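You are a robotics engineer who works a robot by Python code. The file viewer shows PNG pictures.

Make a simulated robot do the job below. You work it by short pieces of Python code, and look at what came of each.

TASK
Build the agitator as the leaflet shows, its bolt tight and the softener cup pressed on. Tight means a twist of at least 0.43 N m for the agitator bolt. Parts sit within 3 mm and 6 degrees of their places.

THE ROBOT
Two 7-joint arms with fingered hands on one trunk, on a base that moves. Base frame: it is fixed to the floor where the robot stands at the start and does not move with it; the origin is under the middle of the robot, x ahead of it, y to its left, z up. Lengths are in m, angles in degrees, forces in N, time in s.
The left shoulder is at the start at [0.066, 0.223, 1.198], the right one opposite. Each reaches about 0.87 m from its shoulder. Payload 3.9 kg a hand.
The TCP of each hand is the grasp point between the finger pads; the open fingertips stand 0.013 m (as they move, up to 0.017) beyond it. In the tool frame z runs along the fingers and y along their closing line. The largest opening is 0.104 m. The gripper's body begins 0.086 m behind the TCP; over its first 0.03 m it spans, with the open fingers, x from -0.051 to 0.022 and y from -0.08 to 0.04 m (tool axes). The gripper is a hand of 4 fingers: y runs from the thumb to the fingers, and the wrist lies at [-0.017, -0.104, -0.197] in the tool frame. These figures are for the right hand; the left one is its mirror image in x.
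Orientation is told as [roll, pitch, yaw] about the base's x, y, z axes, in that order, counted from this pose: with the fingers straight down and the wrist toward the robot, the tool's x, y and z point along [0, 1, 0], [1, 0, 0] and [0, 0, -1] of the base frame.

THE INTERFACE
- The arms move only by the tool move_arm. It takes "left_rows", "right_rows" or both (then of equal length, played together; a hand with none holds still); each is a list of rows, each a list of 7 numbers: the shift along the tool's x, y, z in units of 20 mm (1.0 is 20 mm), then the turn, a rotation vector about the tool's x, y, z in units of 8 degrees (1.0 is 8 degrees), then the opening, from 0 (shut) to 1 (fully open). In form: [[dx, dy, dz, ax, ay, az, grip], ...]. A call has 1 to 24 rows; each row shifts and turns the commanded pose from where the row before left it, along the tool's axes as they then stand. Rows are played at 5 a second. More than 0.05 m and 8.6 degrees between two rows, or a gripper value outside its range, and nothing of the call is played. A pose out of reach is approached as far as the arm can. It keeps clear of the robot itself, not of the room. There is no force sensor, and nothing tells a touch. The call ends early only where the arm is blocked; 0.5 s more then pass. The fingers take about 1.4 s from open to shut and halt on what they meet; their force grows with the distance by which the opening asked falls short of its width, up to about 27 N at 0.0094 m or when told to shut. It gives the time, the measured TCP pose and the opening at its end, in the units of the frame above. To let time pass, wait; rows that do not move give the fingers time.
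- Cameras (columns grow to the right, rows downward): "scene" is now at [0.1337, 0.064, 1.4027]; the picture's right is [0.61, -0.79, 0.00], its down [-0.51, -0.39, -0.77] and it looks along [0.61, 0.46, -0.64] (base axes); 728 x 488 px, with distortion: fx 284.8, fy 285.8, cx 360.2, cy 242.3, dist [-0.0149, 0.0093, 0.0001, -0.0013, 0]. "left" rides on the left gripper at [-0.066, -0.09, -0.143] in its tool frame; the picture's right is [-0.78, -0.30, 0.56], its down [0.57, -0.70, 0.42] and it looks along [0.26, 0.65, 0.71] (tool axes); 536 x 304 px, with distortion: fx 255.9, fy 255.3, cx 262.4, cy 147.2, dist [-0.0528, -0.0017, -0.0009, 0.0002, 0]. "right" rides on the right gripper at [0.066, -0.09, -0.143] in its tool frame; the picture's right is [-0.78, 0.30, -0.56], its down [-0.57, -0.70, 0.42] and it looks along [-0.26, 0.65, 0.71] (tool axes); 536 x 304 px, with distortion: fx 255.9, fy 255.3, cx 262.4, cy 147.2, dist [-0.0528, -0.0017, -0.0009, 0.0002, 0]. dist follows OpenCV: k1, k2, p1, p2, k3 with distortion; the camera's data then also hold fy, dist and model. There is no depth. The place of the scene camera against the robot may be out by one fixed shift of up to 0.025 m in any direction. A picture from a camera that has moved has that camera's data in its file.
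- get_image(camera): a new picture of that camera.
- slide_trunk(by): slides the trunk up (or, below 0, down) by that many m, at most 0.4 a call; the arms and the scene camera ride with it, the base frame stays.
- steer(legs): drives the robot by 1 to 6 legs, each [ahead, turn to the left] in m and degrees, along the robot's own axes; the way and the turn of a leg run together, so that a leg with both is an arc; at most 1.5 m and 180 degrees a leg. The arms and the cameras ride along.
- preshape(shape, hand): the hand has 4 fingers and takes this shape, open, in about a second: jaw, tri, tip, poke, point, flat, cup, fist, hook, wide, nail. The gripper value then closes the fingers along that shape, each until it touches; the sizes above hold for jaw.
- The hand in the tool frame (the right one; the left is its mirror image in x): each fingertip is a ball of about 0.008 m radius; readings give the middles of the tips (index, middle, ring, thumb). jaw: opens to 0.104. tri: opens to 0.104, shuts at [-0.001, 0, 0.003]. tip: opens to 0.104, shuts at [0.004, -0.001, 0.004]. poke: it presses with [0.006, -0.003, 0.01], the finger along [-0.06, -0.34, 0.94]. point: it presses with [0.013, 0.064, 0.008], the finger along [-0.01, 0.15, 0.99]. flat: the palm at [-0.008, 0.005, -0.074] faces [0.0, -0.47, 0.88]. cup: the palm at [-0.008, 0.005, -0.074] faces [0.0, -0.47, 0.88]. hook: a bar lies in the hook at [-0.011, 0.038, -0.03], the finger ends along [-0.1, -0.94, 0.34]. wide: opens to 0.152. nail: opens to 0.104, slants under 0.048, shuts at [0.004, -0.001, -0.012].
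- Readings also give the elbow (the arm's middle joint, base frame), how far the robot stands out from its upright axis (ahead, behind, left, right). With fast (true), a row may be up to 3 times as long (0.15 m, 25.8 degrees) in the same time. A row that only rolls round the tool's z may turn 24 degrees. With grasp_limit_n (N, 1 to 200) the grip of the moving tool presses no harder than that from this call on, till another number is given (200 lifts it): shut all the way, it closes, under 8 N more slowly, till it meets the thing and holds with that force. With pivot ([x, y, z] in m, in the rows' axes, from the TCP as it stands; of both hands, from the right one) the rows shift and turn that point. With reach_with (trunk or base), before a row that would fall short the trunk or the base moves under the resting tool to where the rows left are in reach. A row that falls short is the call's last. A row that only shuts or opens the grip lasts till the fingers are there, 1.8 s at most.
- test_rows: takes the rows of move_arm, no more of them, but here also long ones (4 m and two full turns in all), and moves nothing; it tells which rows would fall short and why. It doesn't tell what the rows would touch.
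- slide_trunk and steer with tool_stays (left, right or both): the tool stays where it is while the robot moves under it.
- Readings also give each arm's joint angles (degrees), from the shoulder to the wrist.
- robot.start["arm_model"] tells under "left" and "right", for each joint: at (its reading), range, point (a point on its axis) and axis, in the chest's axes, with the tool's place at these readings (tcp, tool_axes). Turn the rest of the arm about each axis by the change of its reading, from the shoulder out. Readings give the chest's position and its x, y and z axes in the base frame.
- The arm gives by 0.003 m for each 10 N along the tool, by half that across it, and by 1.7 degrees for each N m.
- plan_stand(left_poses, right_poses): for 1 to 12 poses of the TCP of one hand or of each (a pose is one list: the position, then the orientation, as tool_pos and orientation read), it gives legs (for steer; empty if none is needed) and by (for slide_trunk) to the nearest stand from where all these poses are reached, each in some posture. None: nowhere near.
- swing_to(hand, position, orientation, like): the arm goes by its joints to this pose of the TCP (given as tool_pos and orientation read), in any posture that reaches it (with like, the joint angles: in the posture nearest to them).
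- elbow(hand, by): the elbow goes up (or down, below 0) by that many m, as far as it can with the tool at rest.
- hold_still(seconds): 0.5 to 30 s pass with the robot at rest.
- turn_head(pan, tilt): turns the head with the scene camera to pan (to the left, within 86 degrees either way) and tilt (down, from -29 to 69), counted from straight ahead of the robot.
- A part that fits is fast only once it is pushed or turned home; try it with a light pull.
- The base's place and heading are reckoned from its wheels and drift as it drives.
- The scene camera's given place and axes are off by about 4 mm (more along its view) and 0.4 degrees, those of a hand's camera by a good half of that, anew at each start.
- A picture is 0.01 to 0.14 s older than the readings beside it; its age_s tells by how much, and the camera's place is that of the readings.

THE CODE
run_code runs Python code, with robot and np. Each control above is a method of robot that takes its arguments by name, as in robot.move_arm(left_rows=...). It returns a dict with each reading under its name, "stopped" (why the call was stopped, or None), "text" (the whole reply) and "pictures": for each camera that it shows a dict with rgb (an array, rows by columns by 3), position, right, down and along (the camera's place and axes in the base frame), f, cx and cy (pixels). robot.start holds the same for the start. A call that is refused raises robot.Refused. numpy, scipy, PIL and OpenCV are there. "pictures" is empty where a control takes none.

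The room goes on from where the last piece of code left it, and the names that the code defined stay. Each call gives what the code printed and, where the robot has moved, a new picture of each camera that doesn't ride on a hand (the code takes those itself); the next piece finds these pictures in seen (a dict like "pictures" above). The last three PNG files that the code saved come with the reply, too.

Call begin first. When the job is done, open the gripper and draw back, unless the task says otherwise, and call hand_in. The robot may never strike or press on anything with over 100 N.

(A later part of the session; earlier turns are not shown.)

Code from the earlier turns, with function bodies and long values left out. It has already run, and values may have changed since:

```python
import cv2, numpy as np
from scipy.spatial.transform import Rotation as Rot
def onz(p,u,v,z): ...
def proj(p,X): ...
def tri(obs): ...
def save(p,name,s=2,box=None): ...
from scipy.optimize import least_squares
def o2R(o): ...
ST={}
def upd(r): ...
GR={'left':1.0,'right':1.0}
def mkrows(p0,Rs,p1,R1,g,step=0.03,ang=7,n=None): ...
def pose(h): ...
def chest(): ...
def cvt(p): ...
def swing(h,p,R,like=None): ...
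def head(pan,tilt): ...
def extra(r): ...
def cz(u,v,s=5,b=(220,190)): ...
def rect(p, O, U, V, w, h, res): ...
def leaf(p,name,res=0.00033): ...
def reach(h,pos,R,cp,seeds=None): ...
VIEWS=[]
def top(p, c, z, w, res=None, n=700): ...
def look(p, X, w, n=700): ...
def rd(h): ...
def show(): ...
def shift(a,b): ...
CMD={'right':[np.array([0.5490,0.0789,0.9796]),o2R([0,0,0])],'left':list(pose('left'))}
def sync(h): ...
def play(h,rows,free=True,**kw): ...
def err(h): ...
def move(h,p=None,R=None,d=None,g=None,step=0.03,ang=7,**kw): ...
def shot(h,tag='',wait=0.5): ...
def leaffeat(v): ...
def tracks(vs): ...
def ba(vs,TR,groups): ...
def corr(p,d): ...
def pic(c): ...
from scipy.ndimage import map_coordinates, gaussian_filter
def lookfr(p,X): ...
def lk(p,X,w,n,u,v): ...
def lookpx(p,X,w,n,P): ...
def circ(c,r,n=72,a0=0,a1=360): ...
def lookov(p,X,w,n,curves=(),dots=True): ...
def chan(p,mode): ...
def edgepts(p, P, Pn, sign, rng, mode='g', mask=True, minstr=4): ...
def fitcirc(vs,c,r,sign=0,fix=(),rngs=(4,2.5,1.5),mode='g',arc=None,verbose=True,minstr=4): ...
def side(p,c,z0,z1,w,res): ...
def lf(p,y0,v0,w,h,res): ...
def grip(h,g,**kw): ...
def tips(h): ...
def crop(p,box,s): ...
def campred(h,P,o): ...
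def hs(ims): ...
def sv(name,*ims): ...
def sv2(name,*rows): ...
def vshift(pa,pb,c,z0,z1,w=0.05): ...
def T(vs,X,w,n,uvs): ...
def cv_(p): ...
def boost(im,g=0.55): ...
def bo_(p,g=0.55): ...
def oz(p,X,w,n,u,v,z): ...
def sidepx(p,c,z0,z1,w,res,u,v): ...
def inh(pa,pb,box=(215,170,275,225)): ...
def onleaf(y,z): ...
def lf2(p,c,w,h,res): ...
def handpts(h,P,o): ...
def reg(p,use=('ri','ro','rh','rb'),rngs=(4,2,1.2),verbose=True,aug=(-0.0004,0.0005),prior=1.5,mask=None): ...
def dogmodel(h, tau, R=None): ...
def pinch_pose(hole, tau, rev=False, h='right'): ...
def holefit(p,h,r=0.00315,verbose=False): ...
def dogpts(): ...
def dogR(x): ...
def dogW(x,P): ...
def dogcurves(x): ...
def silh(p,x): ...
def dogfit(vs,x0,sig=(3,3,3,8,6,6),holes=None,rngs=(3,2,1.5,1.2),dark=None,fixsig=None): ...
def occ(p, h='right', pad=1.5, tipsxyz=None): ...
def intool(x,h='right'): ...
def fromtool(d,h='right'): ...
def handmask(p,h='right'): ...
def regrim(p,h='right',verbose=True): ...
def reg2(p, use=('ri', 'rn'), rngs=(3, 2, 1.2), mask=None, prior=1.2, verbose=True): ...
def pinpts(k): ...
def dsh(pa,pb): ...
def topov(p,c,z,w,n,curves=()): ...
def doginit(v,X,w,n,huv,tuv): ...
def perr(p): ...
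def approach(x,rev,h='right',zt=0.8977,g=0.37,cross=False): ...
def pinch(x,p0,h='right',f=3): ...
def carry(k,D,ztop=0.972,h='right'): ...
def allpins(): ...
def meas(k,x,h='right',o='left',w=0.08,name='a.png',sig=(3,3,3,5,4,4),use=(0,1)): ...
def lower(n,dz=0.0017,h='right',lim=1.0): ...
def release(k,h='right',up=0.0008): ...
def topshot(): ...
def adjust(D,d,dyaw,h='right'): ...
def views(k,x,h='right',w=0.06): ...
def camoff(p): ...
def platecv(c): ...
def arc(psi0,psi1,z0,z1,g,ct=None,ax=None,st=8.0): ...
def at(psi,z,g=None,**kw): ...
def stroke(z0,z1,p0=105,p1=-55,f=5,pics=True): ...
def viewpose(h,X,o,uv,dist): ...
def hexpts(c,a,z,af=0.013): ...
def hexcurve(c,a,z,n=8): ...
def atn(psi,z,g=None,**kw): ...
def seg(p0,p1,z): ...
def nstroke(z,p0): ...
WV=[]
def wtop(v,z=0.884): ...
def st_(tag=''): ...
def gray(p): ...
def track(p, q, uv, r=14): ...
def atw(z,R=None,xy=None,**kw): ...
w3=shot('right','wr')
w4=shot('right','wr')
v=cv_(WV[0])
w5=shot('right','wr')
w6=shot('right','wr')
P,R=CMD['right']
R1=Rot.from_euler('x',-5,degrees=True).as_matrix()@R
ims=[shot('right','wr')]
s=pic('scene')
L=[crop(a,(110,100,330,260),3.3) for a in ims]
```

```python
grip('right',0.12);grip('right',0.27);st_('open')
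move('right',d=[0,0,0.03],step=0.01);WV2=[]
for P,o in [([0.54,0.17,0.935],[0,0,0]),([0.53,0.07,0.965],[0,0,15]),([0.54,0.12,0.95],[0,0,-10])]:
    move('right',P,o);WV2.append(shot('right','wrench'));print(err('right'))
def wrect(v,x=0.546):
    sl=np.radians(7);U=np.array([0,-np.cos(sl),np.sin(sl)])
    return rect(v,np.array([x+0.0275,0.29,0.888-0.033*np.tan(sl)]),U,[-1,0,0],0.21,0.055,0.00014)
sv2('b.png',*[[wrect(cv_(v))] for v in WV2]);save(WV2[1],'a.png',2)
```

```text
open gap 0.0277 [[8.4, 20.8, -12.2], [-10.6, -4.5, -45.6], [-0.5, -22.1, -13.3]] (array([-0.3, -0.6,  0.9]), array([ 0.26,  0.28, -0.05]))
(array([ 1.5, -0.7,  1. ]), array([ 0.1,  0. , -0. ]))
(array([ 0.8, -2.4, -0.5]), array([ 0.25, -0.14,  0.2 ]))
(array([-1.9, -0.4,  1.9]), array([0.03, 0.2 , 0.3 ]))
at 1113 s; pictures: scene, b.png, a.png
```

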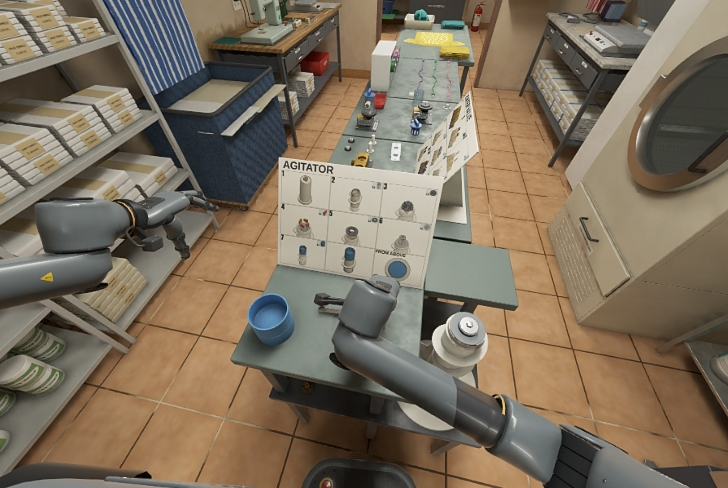

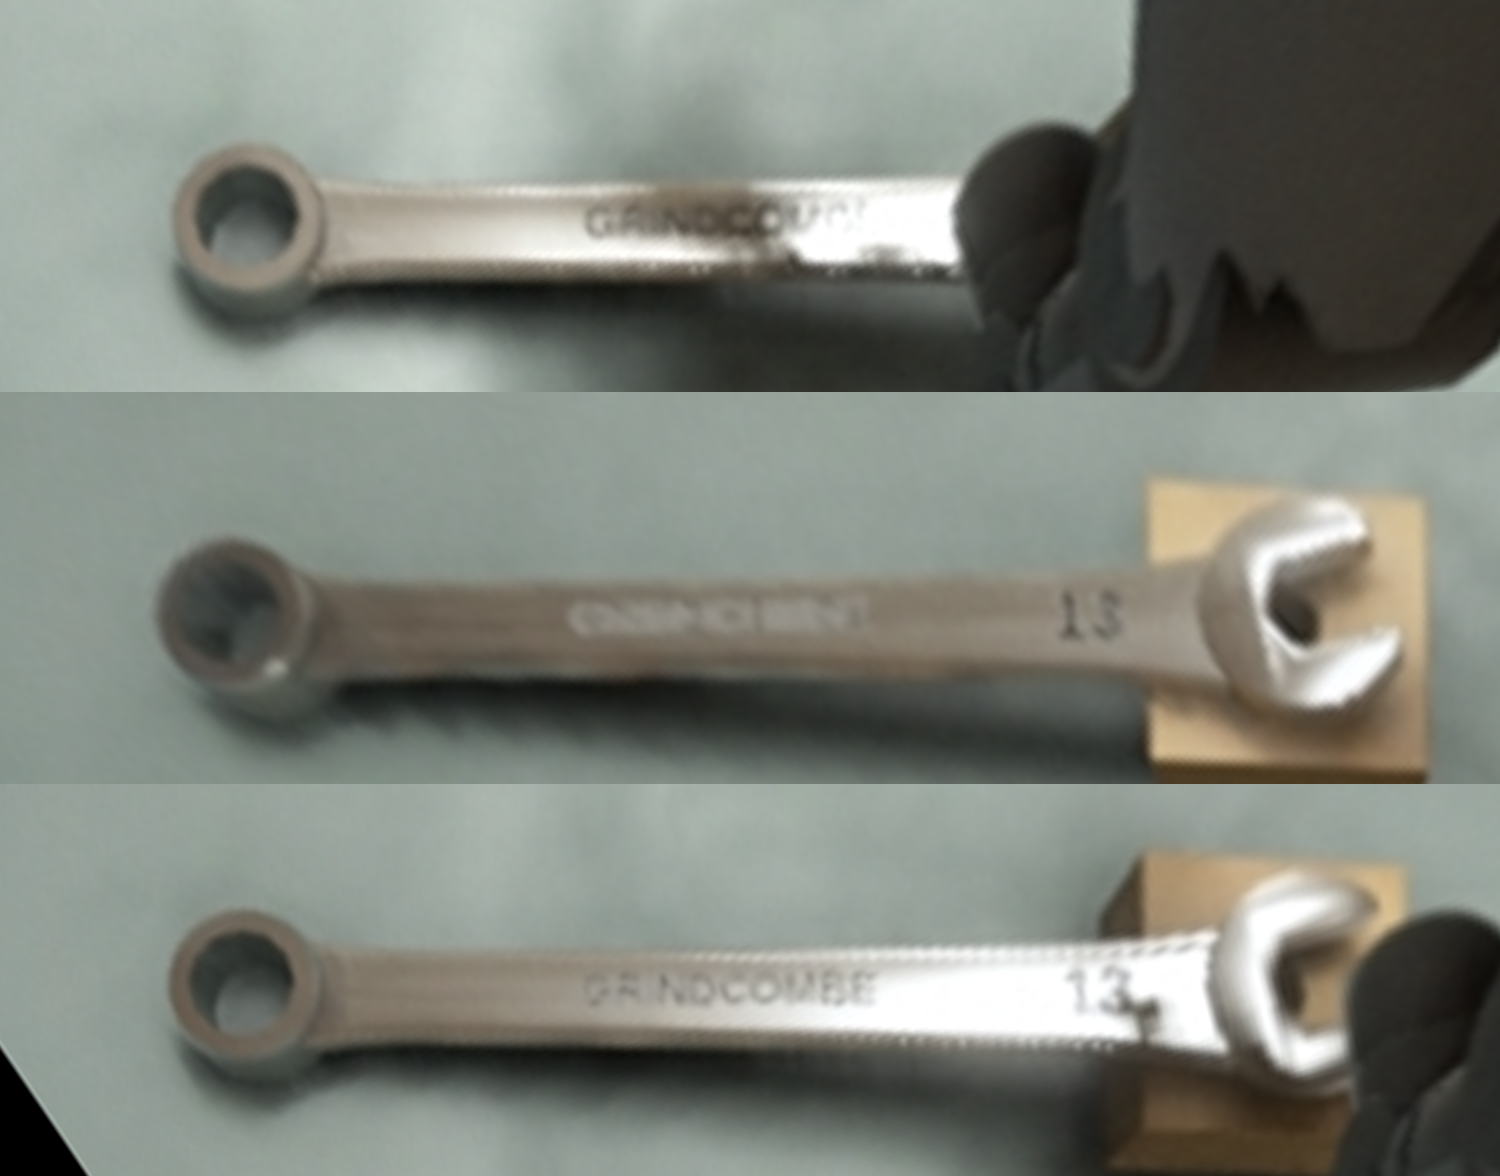

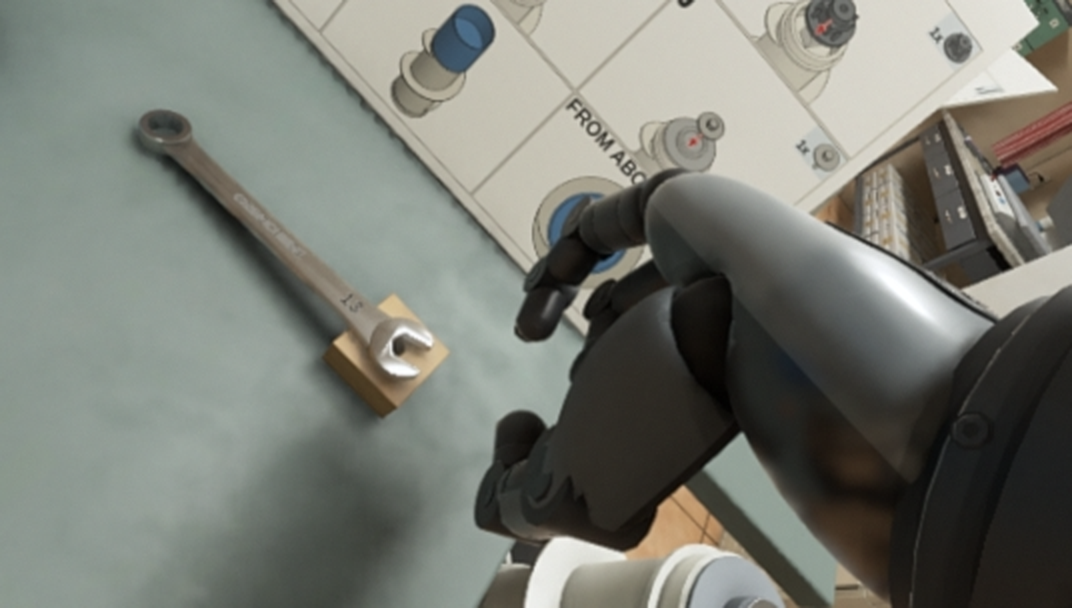

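```python
move('right',[0.543,0.177,0.95],[0,0,0])
upd(robot.preshape(shape='tri',hand='right'));GR['right']=1;grip('right',0.26,grasp_limit_n=6)
RG=Rot.from_euler('x',-7,degrees=True).as_matrix()@o2R([0,-2.4,0])
move('right',[0.5432,0.1785,0.92],RG,step=0.015);move('right',[0.5432,0.177,0.899],RG,step=0.007);w0=shot('right','wr');st_('down')
grip('right',0,grasp_limit_n=6);w1=shot('right','wr');st_('closed')
move('right',d=[0,0,0.006],step=0.003);w2=shot('right','wr');st_('lift')
grip('right',0,grasp_limit_n=18);w3=shot('right','wr');st_('18N')
L=[crop(a,(110,100,310,260),3.6) for a in (w0,w1,w2,w3)];sv2('a.png',L[:2],L[2:])
```

```text
down gap 0.0274 [[9.0, 21.4, 2.9], [-10.1, 21.7, 3.0], [0.1, -22.4, 3.0]] (array([-0.9, -1.6,  0.2]), array([0.1 , 0.18, 0.11]))
closed gap 0.0122 [[8.1, 12.6, 4.5], [-11.5, 12.3, 3.2], [-1.0, -13.5, 3.0]] (array([-0.8, -1.5, -0.2]), array([0.1 , 0.28, 0.11]))
lift gap 0.0125 [[8.1, 12.6, 4.5], [-11.5, 12.3, 3.2], [-1.0, -13.5, 3.0]] (array([-0.5,  0.8, -0.4]), array([0.1 , 0.18, 0.11]))
18N gap 0.0092 [[8.0, 11.7, 4.3], [-10.4, 11.2, 3.6], [-0.1, -13.6, 2.4]] (array([-0.6,  0.8, -0.4]), array([0.3 , 0.18, 0.12]))
at 1124 s; pictures: scene, a.png
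```

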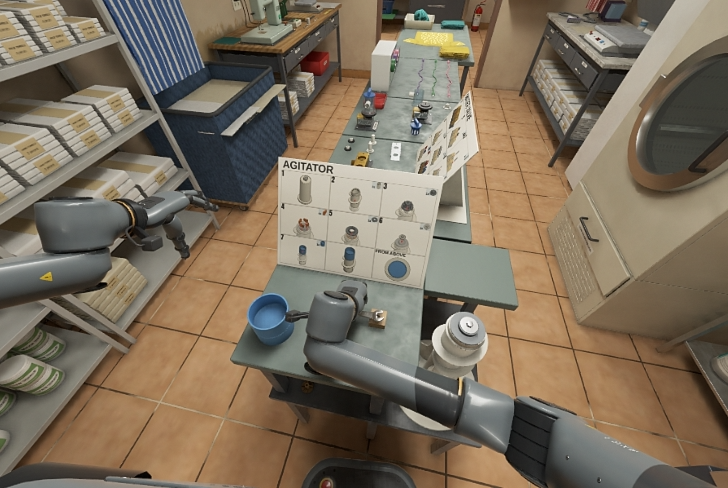

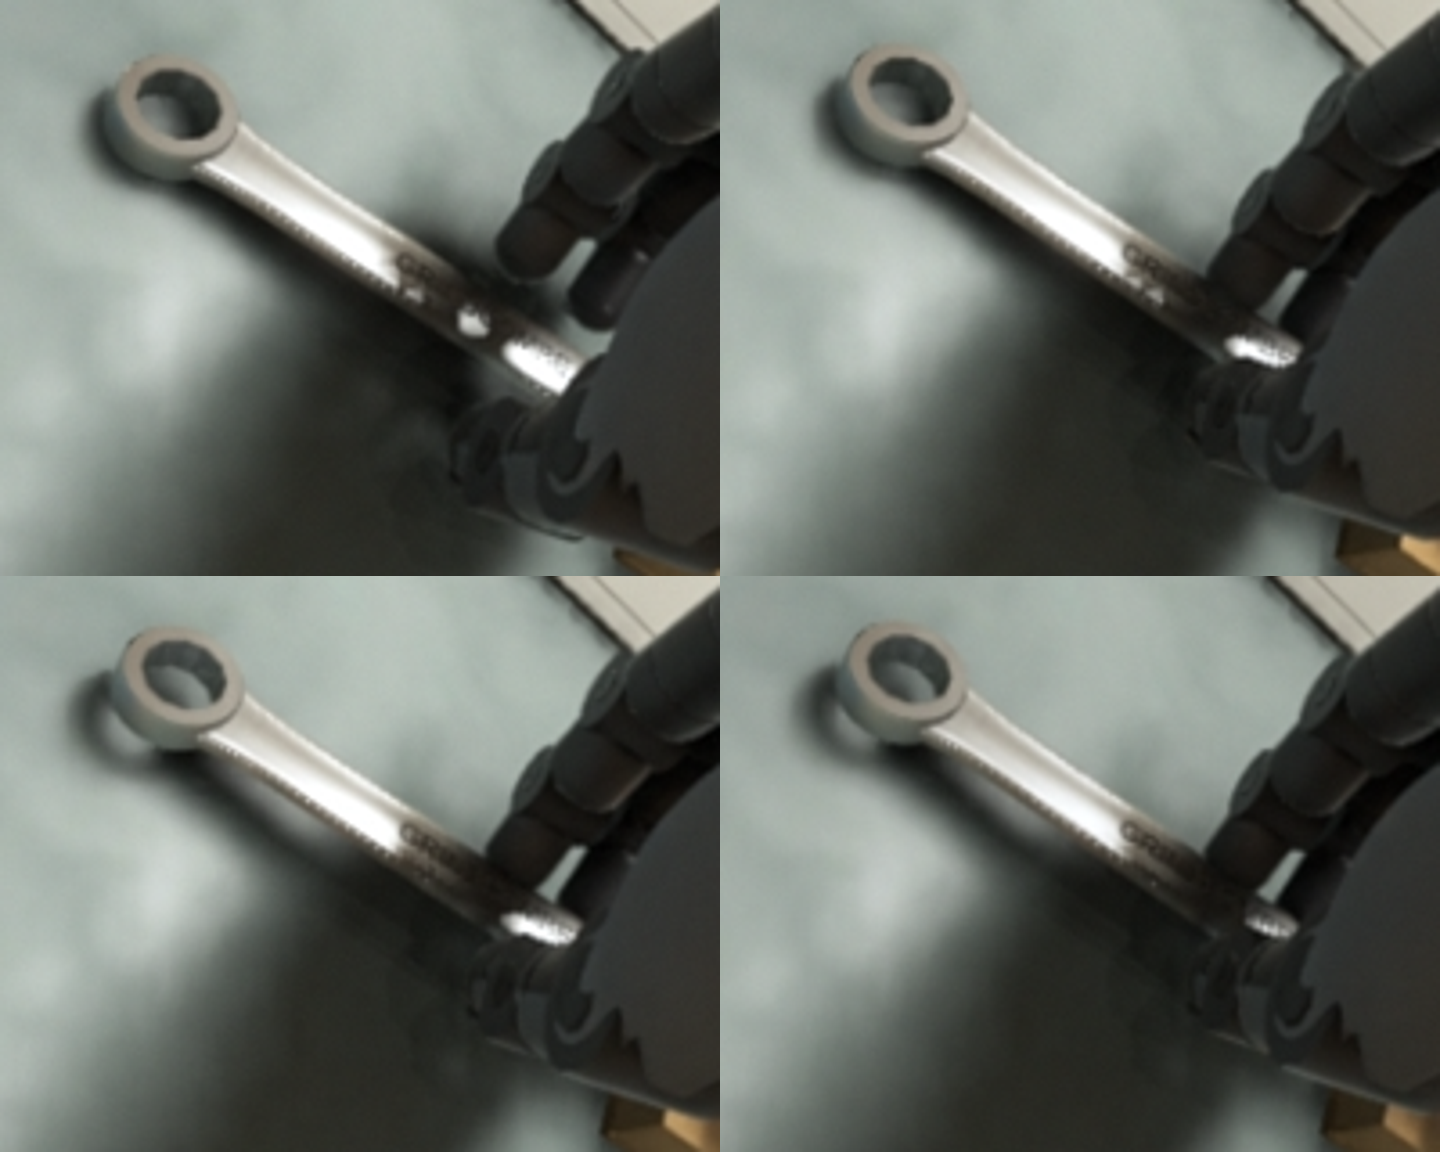

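```python
move('right',d=[0,0,0.03],step=0.01);move('right',[0.54,0.10,0.985],[0,-2.4,0],step=0.015);w4=shot('right','wr');st_()
print(track(w3,w4,(160,128),18))
RX=np.array([0.544,0.18,0.984])
for o,uv,dist in [([0,-50,-65],(400,120),0.13),([0,-50,-55],(400,120),0.13),([0,-52,-80],(420,110),0.13),([0,-50,-30],(420,110),0.14)]:
    P,C,d=viewpose('left',RX,o,uv,dist);print(o,P.round(3),'cam',C.round(3),d.round(2),reach('left',P,o2R(o),chest()[0],seeds=[ST['left_joint angles']]));print(handpts('left',P,o).round(3).tolist())
print(handpts('right',*[CMD['right'][0],[0,-2.4,0]]).round(3).tolist())
save(w4,'a.png',2)
```

```text
gap 0.0091 [[8.0, 11.7, 4.3], [-10.4, 11.2, 3.6], [-0.1, -13.6, 2.4]] (array([-1.2, -0.3, -0.2]), array([-0. ,  0.2,  0.3]))
(array([ 0.3437, -0.627 ], dtype=float32), 0.797)
[0, -50, -65] [0.641 0.182 0.983] cam [0.513 0.304 1.006] [ 0.24 -0.96 -0.17] [ 19.4823  47.9834 -51.9316  75.4132  -6.1059  45.2349  47.9918]
[[0.652, 0.129, 1.027], [0.694, 0.15, 1.028], [0.626, 0.214, 0.922], [0.618, 0.172, 1.075], [0.687, 0.204, 1.075], [0.582, 0.248, 0.975], [0.634, 0.316, 1.022], [0.51, 0.306, 1.006], [0.564, 0.387, 1.03]]
[0, -50, -55] [0.639 0.199 0.983] cam [0.492 0.297 1.006] [ 0.4  -0.9  -0.17] [ 10.7771  48.5758 -45.3329  84.2833  -2.2971  34.7293  42.2726]
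[[0.66, 0.149, 1.027], [0.697, 0.177, 1.028], [0.619, 0.228, 0.922], [0.618, 0.185, 1.075], [0.68, 0.229, 1.075], [0.57, 0.254, 0.975], [0.609, 0.329, 1.022], [0.489, 0.298, 1.006], [0.528, 0.387, 1.03]]
[0, -52, -80] [0.647 0.156 0.985] cam [0.554 0.308 1.002] [-0.08 -0.99 -0.14] [ 32.0691  40.6732 -59.8256  56.4459  -9.8611  64.6663  52.2642]
[[0.644, 0.104, 1.031], [0.69, 0.113, 1.032], [0.641, 0.189, 0.923], [0.621, 0.156, 1.077], [0.696, 0.169, 1.077], [0.607, 0.235, 0.975], [0.674, 0.289, 1.019], [0.552, 0.31, 1.002], [0.625, 0.375, 1.024]]
[0, -50, -30] [0.621 0.25  0.985] cam [0.446 0.277 1.009] [ 0.7  -0.69 -0.18] [-12.7961  34.3036 -23.8216 100.2635  -4.9206  14.5677  29.8109]
[[0.661, 0.213, 1.03], [0.683, 0.255, 1.031], [0.591, 0.268, 0.925], [0.608, 0.229, 1.077], [0.646, 0.295, 1.077], [0.535, 0.271, 0.978], [0.539, 0.356, 1.024], [0.443, 0.277, 1.008], [0.441, 0.374, 1.032]]
[[0.608, 0.112, 0.976], [0.608, 0.065, 0.978], [0.472, 0.1, 0.97], [0.607, 0.125, 1.048], [0.607, 0.049, 1.048], [0.478, 0.125, 1.042], [0.485, 0.05, 1.103], [0.444, 0.166, 1.124], [0.428, 0.083, 1.177]]
at 1127 s; pictures: scene, a.png
```

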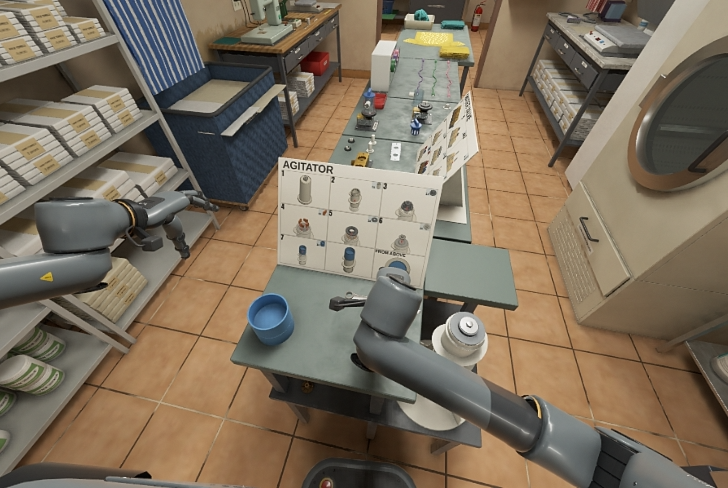

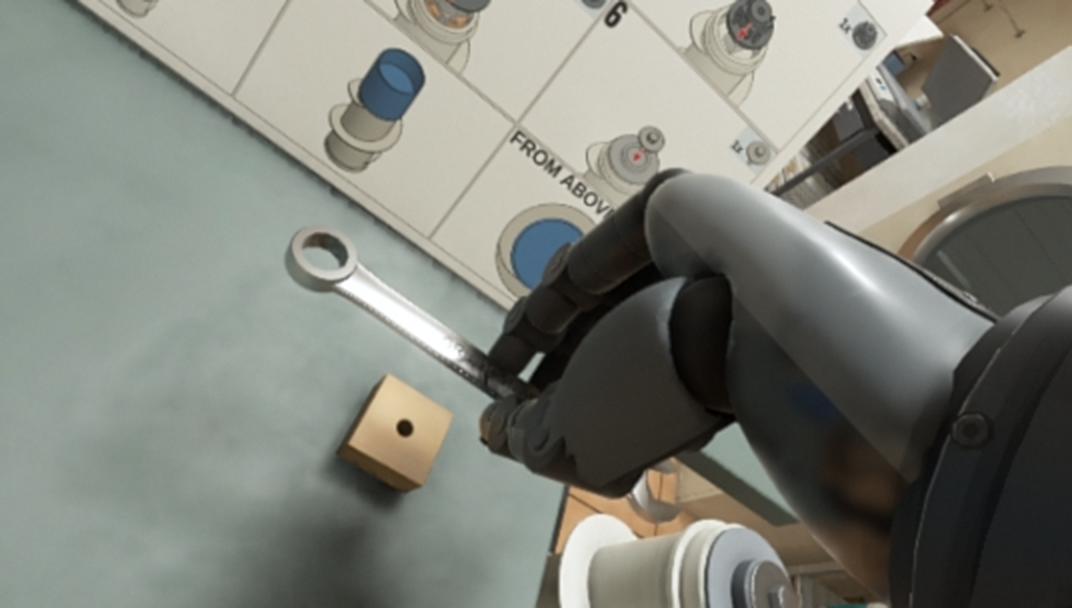

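```python
def ringphase(v,c,R=np.eye(3),r=0.0072,show=False):
    t=np.radians(np.arange(0,360,2.5));rr=np.arange(r-0.0016,r+0.0016,0.00005)
    pts=np.array(c)+(np.stack([np.outer(np.cos(t),rr),np.outer(np.sin(t),rr),0*np.outer(t,rr)],-1)@R.T)
    uv=proj(v,pts.reshape(-1,3));I=map_coordinates(gray(v),[uv[:,1],uv[:,0]],order=3).reshape(len(t),-1)
    g=I[:,8:]-I[:,:-8];g=np.clip(g,0,None)**2;e=(g*rr[4:-4]).sum(1)/g.sum(1)
    A=np.c_[np.ones_like(t),np.cos(t),np.sin(t),np.cos(2*t),np.sin(2*t),np.cos(3*t),np.sin(3*t),np.cos(12*t),np.sin(12*t),np.cos(6*t),np.sin(6*t)]
    k=np.linalg.lstsq(A,e,rcond=None)[0]
    return dict(r=round(k[0]*1e3,2),d=(k[1:3]*1e3).round(2),ell=(k[3:5]*1e3).round(2),a12=round(np.hypot(*k[7:9])*1e3,3),corner=round(np.degrees(np.arctan2(k[8],k[7]))/12%30,1),a6=round(np.hypot(*k[9:11])*1e3,3))
for v in [x for x in VIEWS if x['tag']=='wr'][1:16]:
    c=cv_(v)
    try:
        X=fitcirc([c],[0.610,0.2555,0.888],0.0072,sign=1,fix='z',rngs=(6,3,1.5),verbose=False);print(X.round(4),ringphase(c,X[:3],r=X[3]))
    except Exception as e: print(e)
move('right',[0.54,0.05,1.02],[0,-2.4,0]);move('right',[0.54,-0.175,1.0],[0,-2.4,0],step=0.02)
move('left',[0.58,0.25,1.08],[0,-30,-70]);move('left',[0.64,0.06,0.985],[0,-52,-65],step=0.02)
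move('right',[0.54,-0.175,0.978],step=0.01);r0=shot('right','ring');l0=shot('left','ring',0);st_();print(err('left'))
sv('a.png',look(r0,[0.5425,-0.0955,0.97],0.08,700),look(l0,[0.5425,-0.0955,0.965],0.08,700))
```

```text
[0.6106 0.2552 0.888  0.0072] {'r': np.float64(7.2), 'd': array([-0.01, -0.01]), 'ell': array([-0.  , -0.02]), 'a12': np.float64(0.085), 'corner': np.float64(29.8), 'a6': np.float64(0.015)}
[0.6099 0.2555 0.888  0.0071] {'r': np.float64(7.14), 'd': array([0., 0.]), 'ell': array([0.  , 0.06]), 'a12': np.float64(0.077), 'corner': np.float64(1.0), 'a6': np.float64(0.013)}
[0.6085 0.2548 0.888  0.007 ] {'r': np.float64(7.05), 'd': array([-0.01,  0.  ]), 'ell': array([0.02, 0.04]), 'a12': np.float64(0.088), 'corner': np.float64(0.1), 'a6': np.float64(0.018)}
[0.6114 0.2553 0.888  0.0073] {'r': np.float64(7.26), 'd': array([-0.01, -0.  ]), 'ell': array([-0.01, -0.02]), 'a12': np.float64(0.068), 'corner': np.float64(0.3), 'a6': np.float64(0.004)}
[0.6097 0.2541 0.888  0.007 ] {'r': np.float64(6.97), 'd': array([-0.,  0.]), 'ell': array([ 0.01, -0.02]), 'a12': np.float64(0.089), 'corner': np.float64(0.8), 'a6': np.float64(0.02)}
[0.6111 0.2538 0.888  0.0071] {'r': np.float64(7.07), 'd': array([0., 0.]), 'ell': array([ 0., -0.]), 'a12': np.float64(0.072), 'corner': np.float64(28.8), 'a6': np.float64(0.039)}
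[0.6116 0.2536 0.888  0.0072] {'r': np.float64(7.18), 'd': array([-0.01,  0.01]), 'ell': array([-0.03, -0.  ]), 'a12': np.float64(0.057), 'corner': np.float64(0.3), 'a6': np.float64(0.014)}
[0.6114 0.2544 0.888  0.0072] {'r': np.float64(7.17), 'd': array([-0.01,  0.  ]), 'ell': array([-0.01, -0.  ]), 'a12': np.float64(0.071), 'corner': np.float64(0.1), 'a6': np.float64(0.009)}
[0.6108 0.2542 0.888  0.0071] {'r': np.float64(7.13), 'd': array([-0.01,  0.  ]), 'ell': array([0., 0.]), 'a12': np.float64(0.093), 'corner': np.float64(0.0), 'a6': np.float64(0.01)}
[0.6119 0.254  0.888  0.0072] {'r': np.float64(7.19), 'd': array([-0.01, -0.01]), 'ell': array([0.01, 0.01]), 'a12': np.float64(0.097), 'corner': np.float64(0.3), 'a6': np.float64(0.006)}
[0.6116 0.254  0.888  0.0071] {'r': np.float64(7.11), 'd': array([-0.02,  0.  ]), 'ell': array([-0.02, -0.03]), 'a12': np.float64(0.069), 'corner': np.float64(28.2), 'a6': np.float64(0.026)}
[0.6109 0.2539 0.888  0.0071] {'r': np.float64(7.11), 'd': array([-0.01,  0.  ]), 'ell': array([ 0., -0.]), 'a12': np.float64(0.061), 'corner': np.float64(28.5), 'a6': np.float64(0.021)}
[0.6094 0.2535 0.888  0.0071] {'r': np.float64(7.13), 'd': array([-0.01,  0.  ]), 'ell': array([0.01, 0.  ]), 'a12': np.float64(0.081), 'corner': np.float64(29.8), 'a6': np.float64(0.005)}
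[0.6086 0.2536 0.888  0.0077] {'r': np.float64(7.7), 'd': array([0.  , 0.05]), 'ell': array([ 0.35, -0.03]), 'a12': np.float64(0.103), 'corner': np.float64(3.3), 'a6': np.float64(0.027)}
[0.6087 0.2541 0.888  0.0072] {'r': np.float64(7.19), 'd': array([-0.01,  0.  ]), 'ell': array([0.01, 0.01]), 'a12': np.float64(0.098), 'corner': np.float64(0.8), 'a6': np.float64(0.022)}
 gap 0.0089 [[7.8, 11.1, 4.5], [-11.3, 11.1, 3.0], [0.8, -12.5, 2.6]] (array([-0.9, -0.9,  0.4]), array([-0. ,  0.2,  0.3]))
(array([-0.8,  1.3, -0.9]), array([0.13, 0.2 , 0.14]))
at 1139 s; pictures: scene, a.png
```

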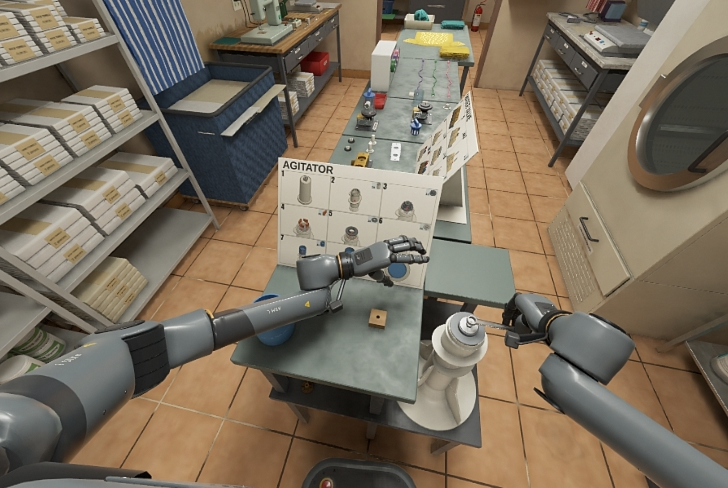

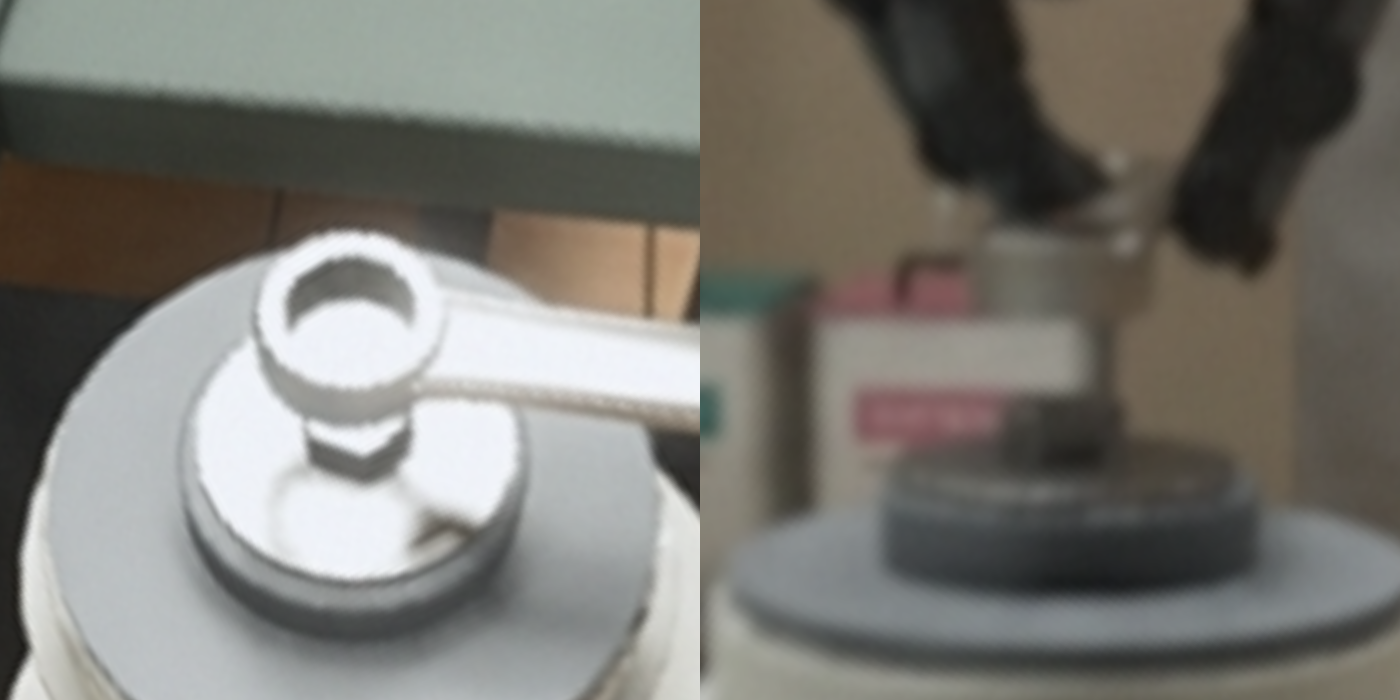

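```python
def toolcam(v):
    c=campred('right',np.zeros(3),np.eye(3));c['rgb']=v['rgb'];return c
def fitring(c,x0,r=0.00715,sign=1,verbose=True,fixn=False):
    # x0: centre(3), tilt about x, about y (deg) in the frame of c
    x=np.array(x0,float);t=np.radians(np.arange(0,360,5))
    def pts(x,r): return x[:3]+(r*np.c_[np.cos(t),np.sin(t),0*t])@Rot.from_rotvec(np.radians([x[3],x[4],0])).as_matrix().T
    for rng in (4,2.5,1.5,1.5):
        e,n,ok,st=edgepts(c,pts(x,r),pts(x,r+1e-3),sign,rng,minstr=8)
        def f(y):
            z=np.r_[y[:3]/1e3,(x[3:] if fixn else y[3:])];return ((proj(c,pts(z,r))-e)*n).sum(1)[ok]
        s=least_squares(f,np.r_[x[:3]*1e3,x[3:]],loss='cauchy',f_scale=0.3);x=np.r_[s.x[:3]/1e3,(x[3:] if fixn else s.x[3:])]
    if verbose: print((x[:3]*1e3).round(2),x[3:].round(1),'res',np.median(abs(s.fun)).round(2),ok.sum())
    return x,pts(x,r)
ims=[]
for v in (w0,w1,w2,w3,w4,r0):
    c=toolcam(v);x,P=fitring(c,[0.079,0.003,0.0,0,0]);
    im=crop(v,(135,103,185,153),8).copy()
    for u,w in proj(c,P[::3]): cv2.circle(im,(int((u+.5-135)*8),int((w+.5-103)*8)),2,(255,0,0),-1)
    ims.append(im)
sv2('a.png',ims[:3],ims[3:])
ringL=lk(l0,[0.5425,-0.0955,0.965],0.08,700,1064-700,238);cr=lk(r0,[0.5425,-0.0955,0.97],0.08,700,352,308)
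X,res=tri([ringL,cr]);P,R=r0['tool'];print(X,res,(R.T@(X-P)*1e3).round(1))
hx=tri([lk(l0,[0.5425,-0.0955,0.965],0.08,700,1064-700,402),lk(r0,[0.5425,-0.0955,0.97],0.08,700,357,412)]);print(hx)
```

```text
[79.69 -0.81 -0.9 ] [ 3.  -0.6] res 0.1 69
[79.44  1.95 -2.15] [ 4.2 -1.3] res 0.1 72
[79.58  0.56 -1.28] [ 3.7 -0.9] res 0.1 72
[79.53  2.17 -1.12] [ 3.9 -1.3] res 0.09 72
[79.64  2.85 -0.03] [ 3.  -1.6] res 0.09 68
[79.42  1.52 -1.08] [-1.1 -1.9] res 0.11 47
[ 0.5415 -0.0959  0.9782] [0.0008, 0.0008] [80.   2.8  0.3]
(array([ 0.5411, -0.0966,  0.9588]), [0.0001, 0.0001])
at 1139 s; pictures: a.png
```

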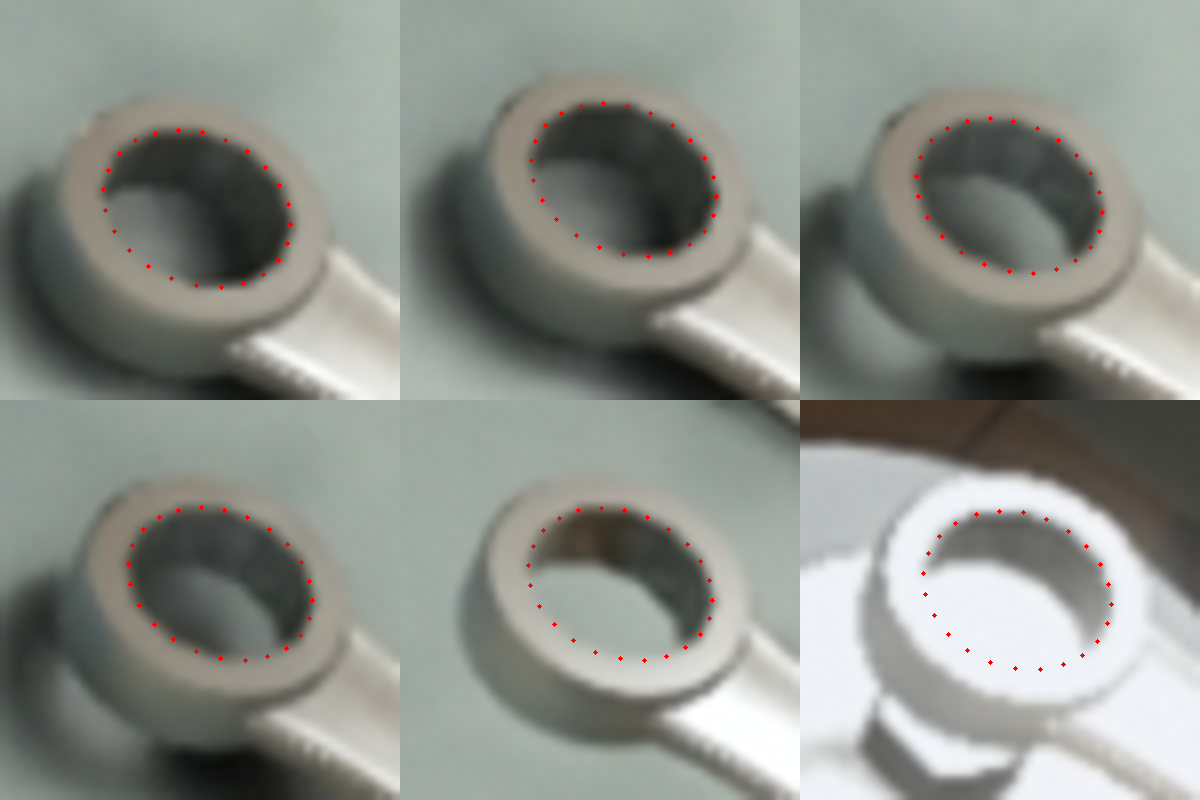

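```python
RT=np.array([0.0796,0.0021,0.0085]);PWr=-2.6
c=toolcam(w4);Rn=Rot.from_rotvec(np.radians([2.9,-0.8,0])).as_matrix()
x,_=fitring(c,[0.0796,0.0025,-0.0005,2.9,-0.8],fixn=True);print(ringphase(c,x[:3],Rn,0.00715))
sv('b.png',rect(c,np.array([0.0796,0.0025,0.002])+Rn@[0.015,0.015,0],Rn@[-1,0,0],Rn@[0,-1,0],0.1,0.03,0.0001))
def rpose(psi,X): 
    R=o2R([0,PWr,psi]);return np.array(X)-R@RT,R
def rmove(psi,X,**kw):
    P,R=rpose(psi,X);return move('right',P,R,**kw)
def rarc(p0,p1,X0,X1=None,st=3.0):
    X0=np.array(X0,float);X1=X0 if X1 is None else np.array(X1,float)
    n=max(1,int(np.ceil(abs(p1-p0)/st)));P,R=CMD['right'];rows=[]
    for i in range(1,n+1):
        P1,R1=rpose(p0+(p1-p0)*i/n,X0+(X1-X0)*i/n);rows+=mkrows(P,R,P1,R1,0.0,n=1);P,R=P1,R1
    return rows
P,R=CMD['right'];X=P+R@RT;print('ring bottom now',X)
RB=np.array([X[0]-0.0003,X[1]-0.0005,X[2]-0.0103]);print('hex top (cmd terms)',RB)
play('right',rarc(0,21,X,RB+[0,0,0.008]));rmove(21,RB+[0,0,0.002],step=0.003)
def both(w=0.06,name='a.png'):
    r=shot('right','ring');l=shot('left','ring',0)
    sv(name,look(r,[0.542,-0.096,0.96],w,750),bo_(look(l,[0.542,-0.096,0.958],w,750)) if False else look(l,[0.542,-0.096,0.958],w,750));return r,l
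r1,l1=both();st_()
```

```text
[79.65  3.06  0.27] [ 2.9 -0.8] res 0.09 68
{'r': np.float64(7.17), 'd': array([-0.  , -0.04]), 'ell': array([ 0.  , -0.04]), 'a12': np.float64(0.05), 'corner': np.float64(0.9), 'a6': np.float64(0.058)}
ring bottom now [ 0.5425 -0.0954  0.9696]
hex top (cmd terms) [ 0.5422 -0.0959  0.9593]
 gap 0.0089 [[7.8, 11.1, 4.5], [-11.3, 11.1, 3.0], [0.8, -12.5, 2.6]] (array([ 0. ,  0.4, -0.6]), array([0.24, 0.2 , 0.11]))
at 1142 s; pictures: scene, b.png, a.png
```

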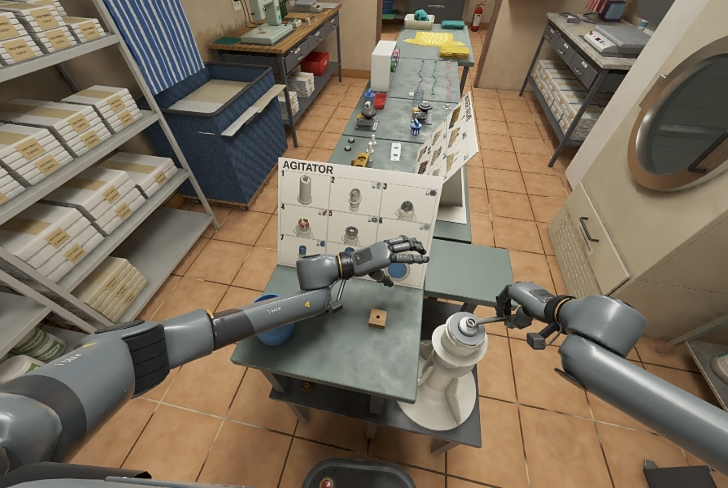

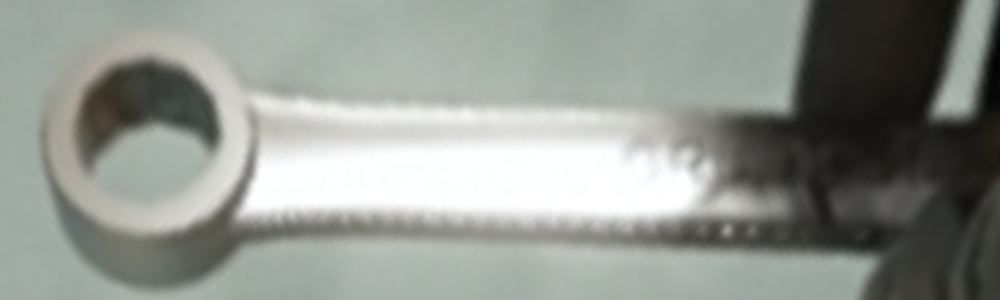

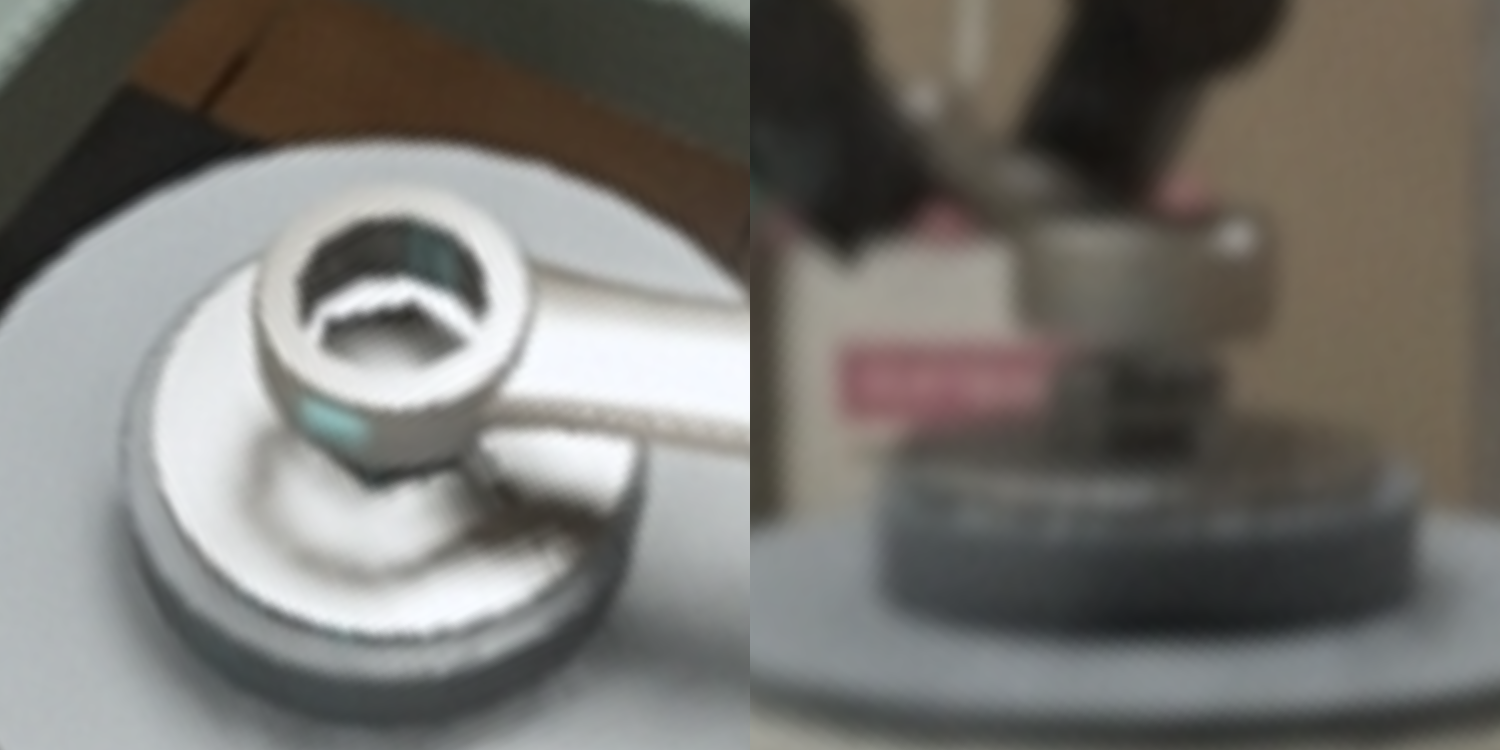

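```python
RB=RB+[0.0004,0.00025,0]
rmove(21,RB+[0,0,0.0015]);S=[]
for dz in [0.0015,-0.0005,-0.002,-0.0035]:
    rmove(21,RB+[0,0,dz],step=0.002);r=shot('right','ring');l=shot('left','ring',0);S.append((r,l));st_(dz);print(track(r1,r,(160,128),14))
sv2('a.png',[look(cv_(r),RB+[0,0,0.002],0.055,400) for r,l in S],[look(cv_(l),[0.542,-0.096,0.958],0.055,400) for r,l in S])
```

```text
0.0015 gap 0.0093 [[7.8, 11.5, 3.7], [-10.6, 12.4, 3.1], [-0.7, -12.0, 2.5]] (array([-0.1,  0.1, -0.6]), array([0.37, 0.14, 0.12]))
(array([-0.4985,  1.2998], dtype=float32), 0.871)
-0.0005 gap 0.0093 [[7.8, 11.5, 3.7], [-10.6, 12.4, 3.1], [-0.7, -12.0, 2.5]] (array([ 1.4,  0.8, -1.2]), array([0.37, 0.14, 0.12]))
(array([-0.3452,  1.4236], dtype=float32), 0.722)
-0.002 gap 0.0088 [[7.8, 11.5, 3.7], [-10.6, 12.4, 3.1], [0.5, -13.2, 2.0]] (array([ 0.8, -1.2, -1.7]), array([0.37, 0.14, 0.12]))
(array([ 1.2522, -1.9406], dtype=float32), 0.877)
-0.0035 gap 0.0088 [[7.8, 11.5, 3.7], [-10.6, 12.4, 3.1], [0.5, -13.2, 2.0]] (array([ 1.3, -1.4, -0.8]), array([0.37, 0.14, 0.12]))
(array([ 1.798 , -2.7704], dtype=float32), 0.866)
at 1147 s; pictures: scene, a.png
```

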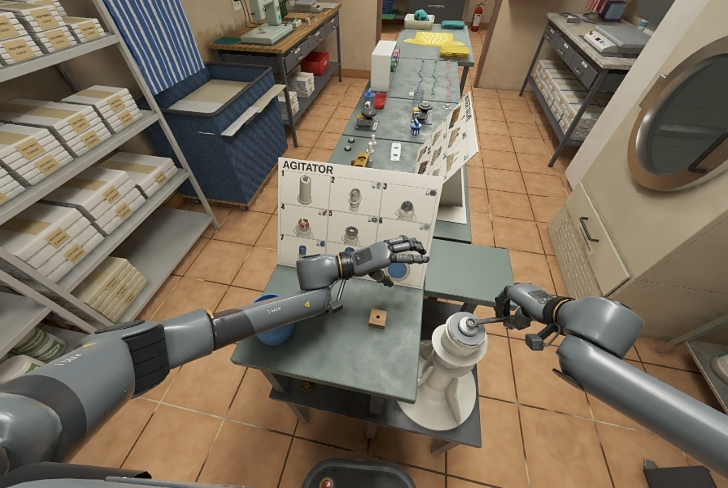

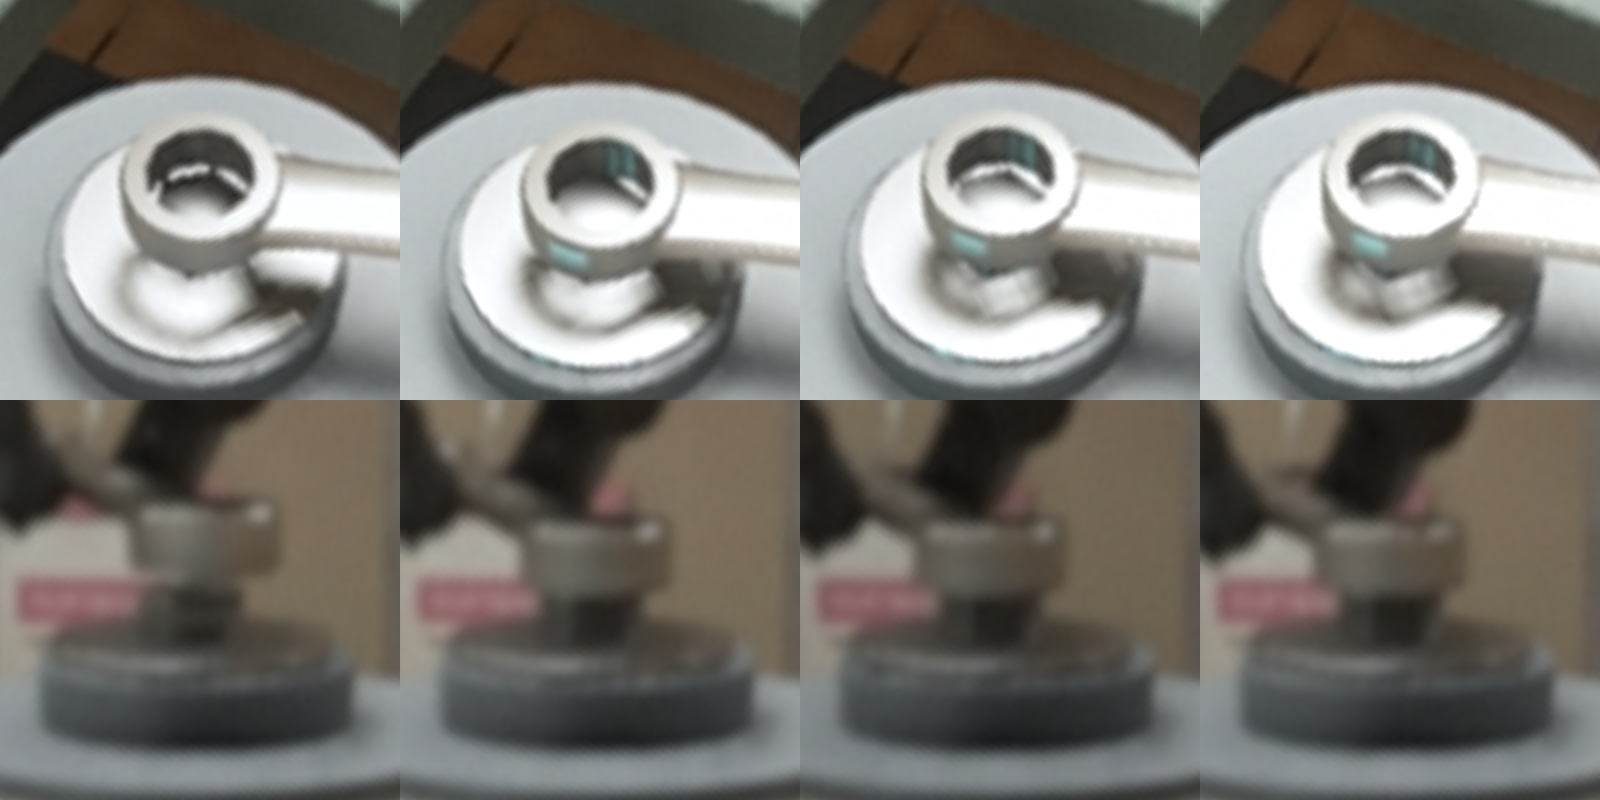

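```python
ev=np.array([np.cos(np.radians(30)),np.sin(np.radians(30)),0]);eu=np.array([ev[1],-ev[0],0]);S=[]
for a in [-0.0005,-0.001,-0.0015,-0.002]:
    rmove(21,RB+ev*a+[0,0,-0.003],step=0.002);r=shot('right','ring');l=shot('left','ring',0);S.append((r,l));st_(a);print(track(r1,r,(160,128),14))
def showS(S,name='a.png'): sv2(name,[look(cv_(r),RB+[0,0,0.002],0.055,400) for r,l in S],[look(cv_(l),[0.542,-0.096,0.958],0.055,400) for r,l in S])
showS(S)
```

```text
-0.0005 gap 0.0088 [[7.8, 11.5, 3.7], [-10.6, 12.4, 3.1], [0.5, -13.2, 2.0]] (array([ 0.3, -0. , -0.6]), array([0.3 , 0.33, 0.02]))
(array([ 2.1929, -3.0239], dtype=float32), 0.884)
-0.001 gap 0.0088 [[7.8, 11.5, 3.7], [-10.6, 12.4, 3.1], [0.5, -13.2, 2.0]] (array([-1. ,  0.6,  1.1]), array([ 0.34,  0.24, -0.08]))
(array([ 1.9055, -2.6757], dtype=float32), 0.763)
-0.0015 gap 0.0088 [[7.8, 11.5, 3.7], [-10.6, 12.4, 3.1], [0.5, -13.2, 2.0]] (array([-0.3,  0.8,  0.6]), array([0.21, 0.29, 0.11]))
(array([ 2.0499, -2.8432], dtype=float32), 0.781)
-0.002 gap 0.0089 [[7.8, 11.5, 3.7], [-10.6, 12.4, 3.1], [0.5, -13.2, 2.0]] (array([-0.5, -0.4, -2. ]), array([0.21, 0.29, 0.11]))
(array([ 2.1593, -2.5774], dtype=float32), 0.683)
at 1150 s; pictures: scene, a.png
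```

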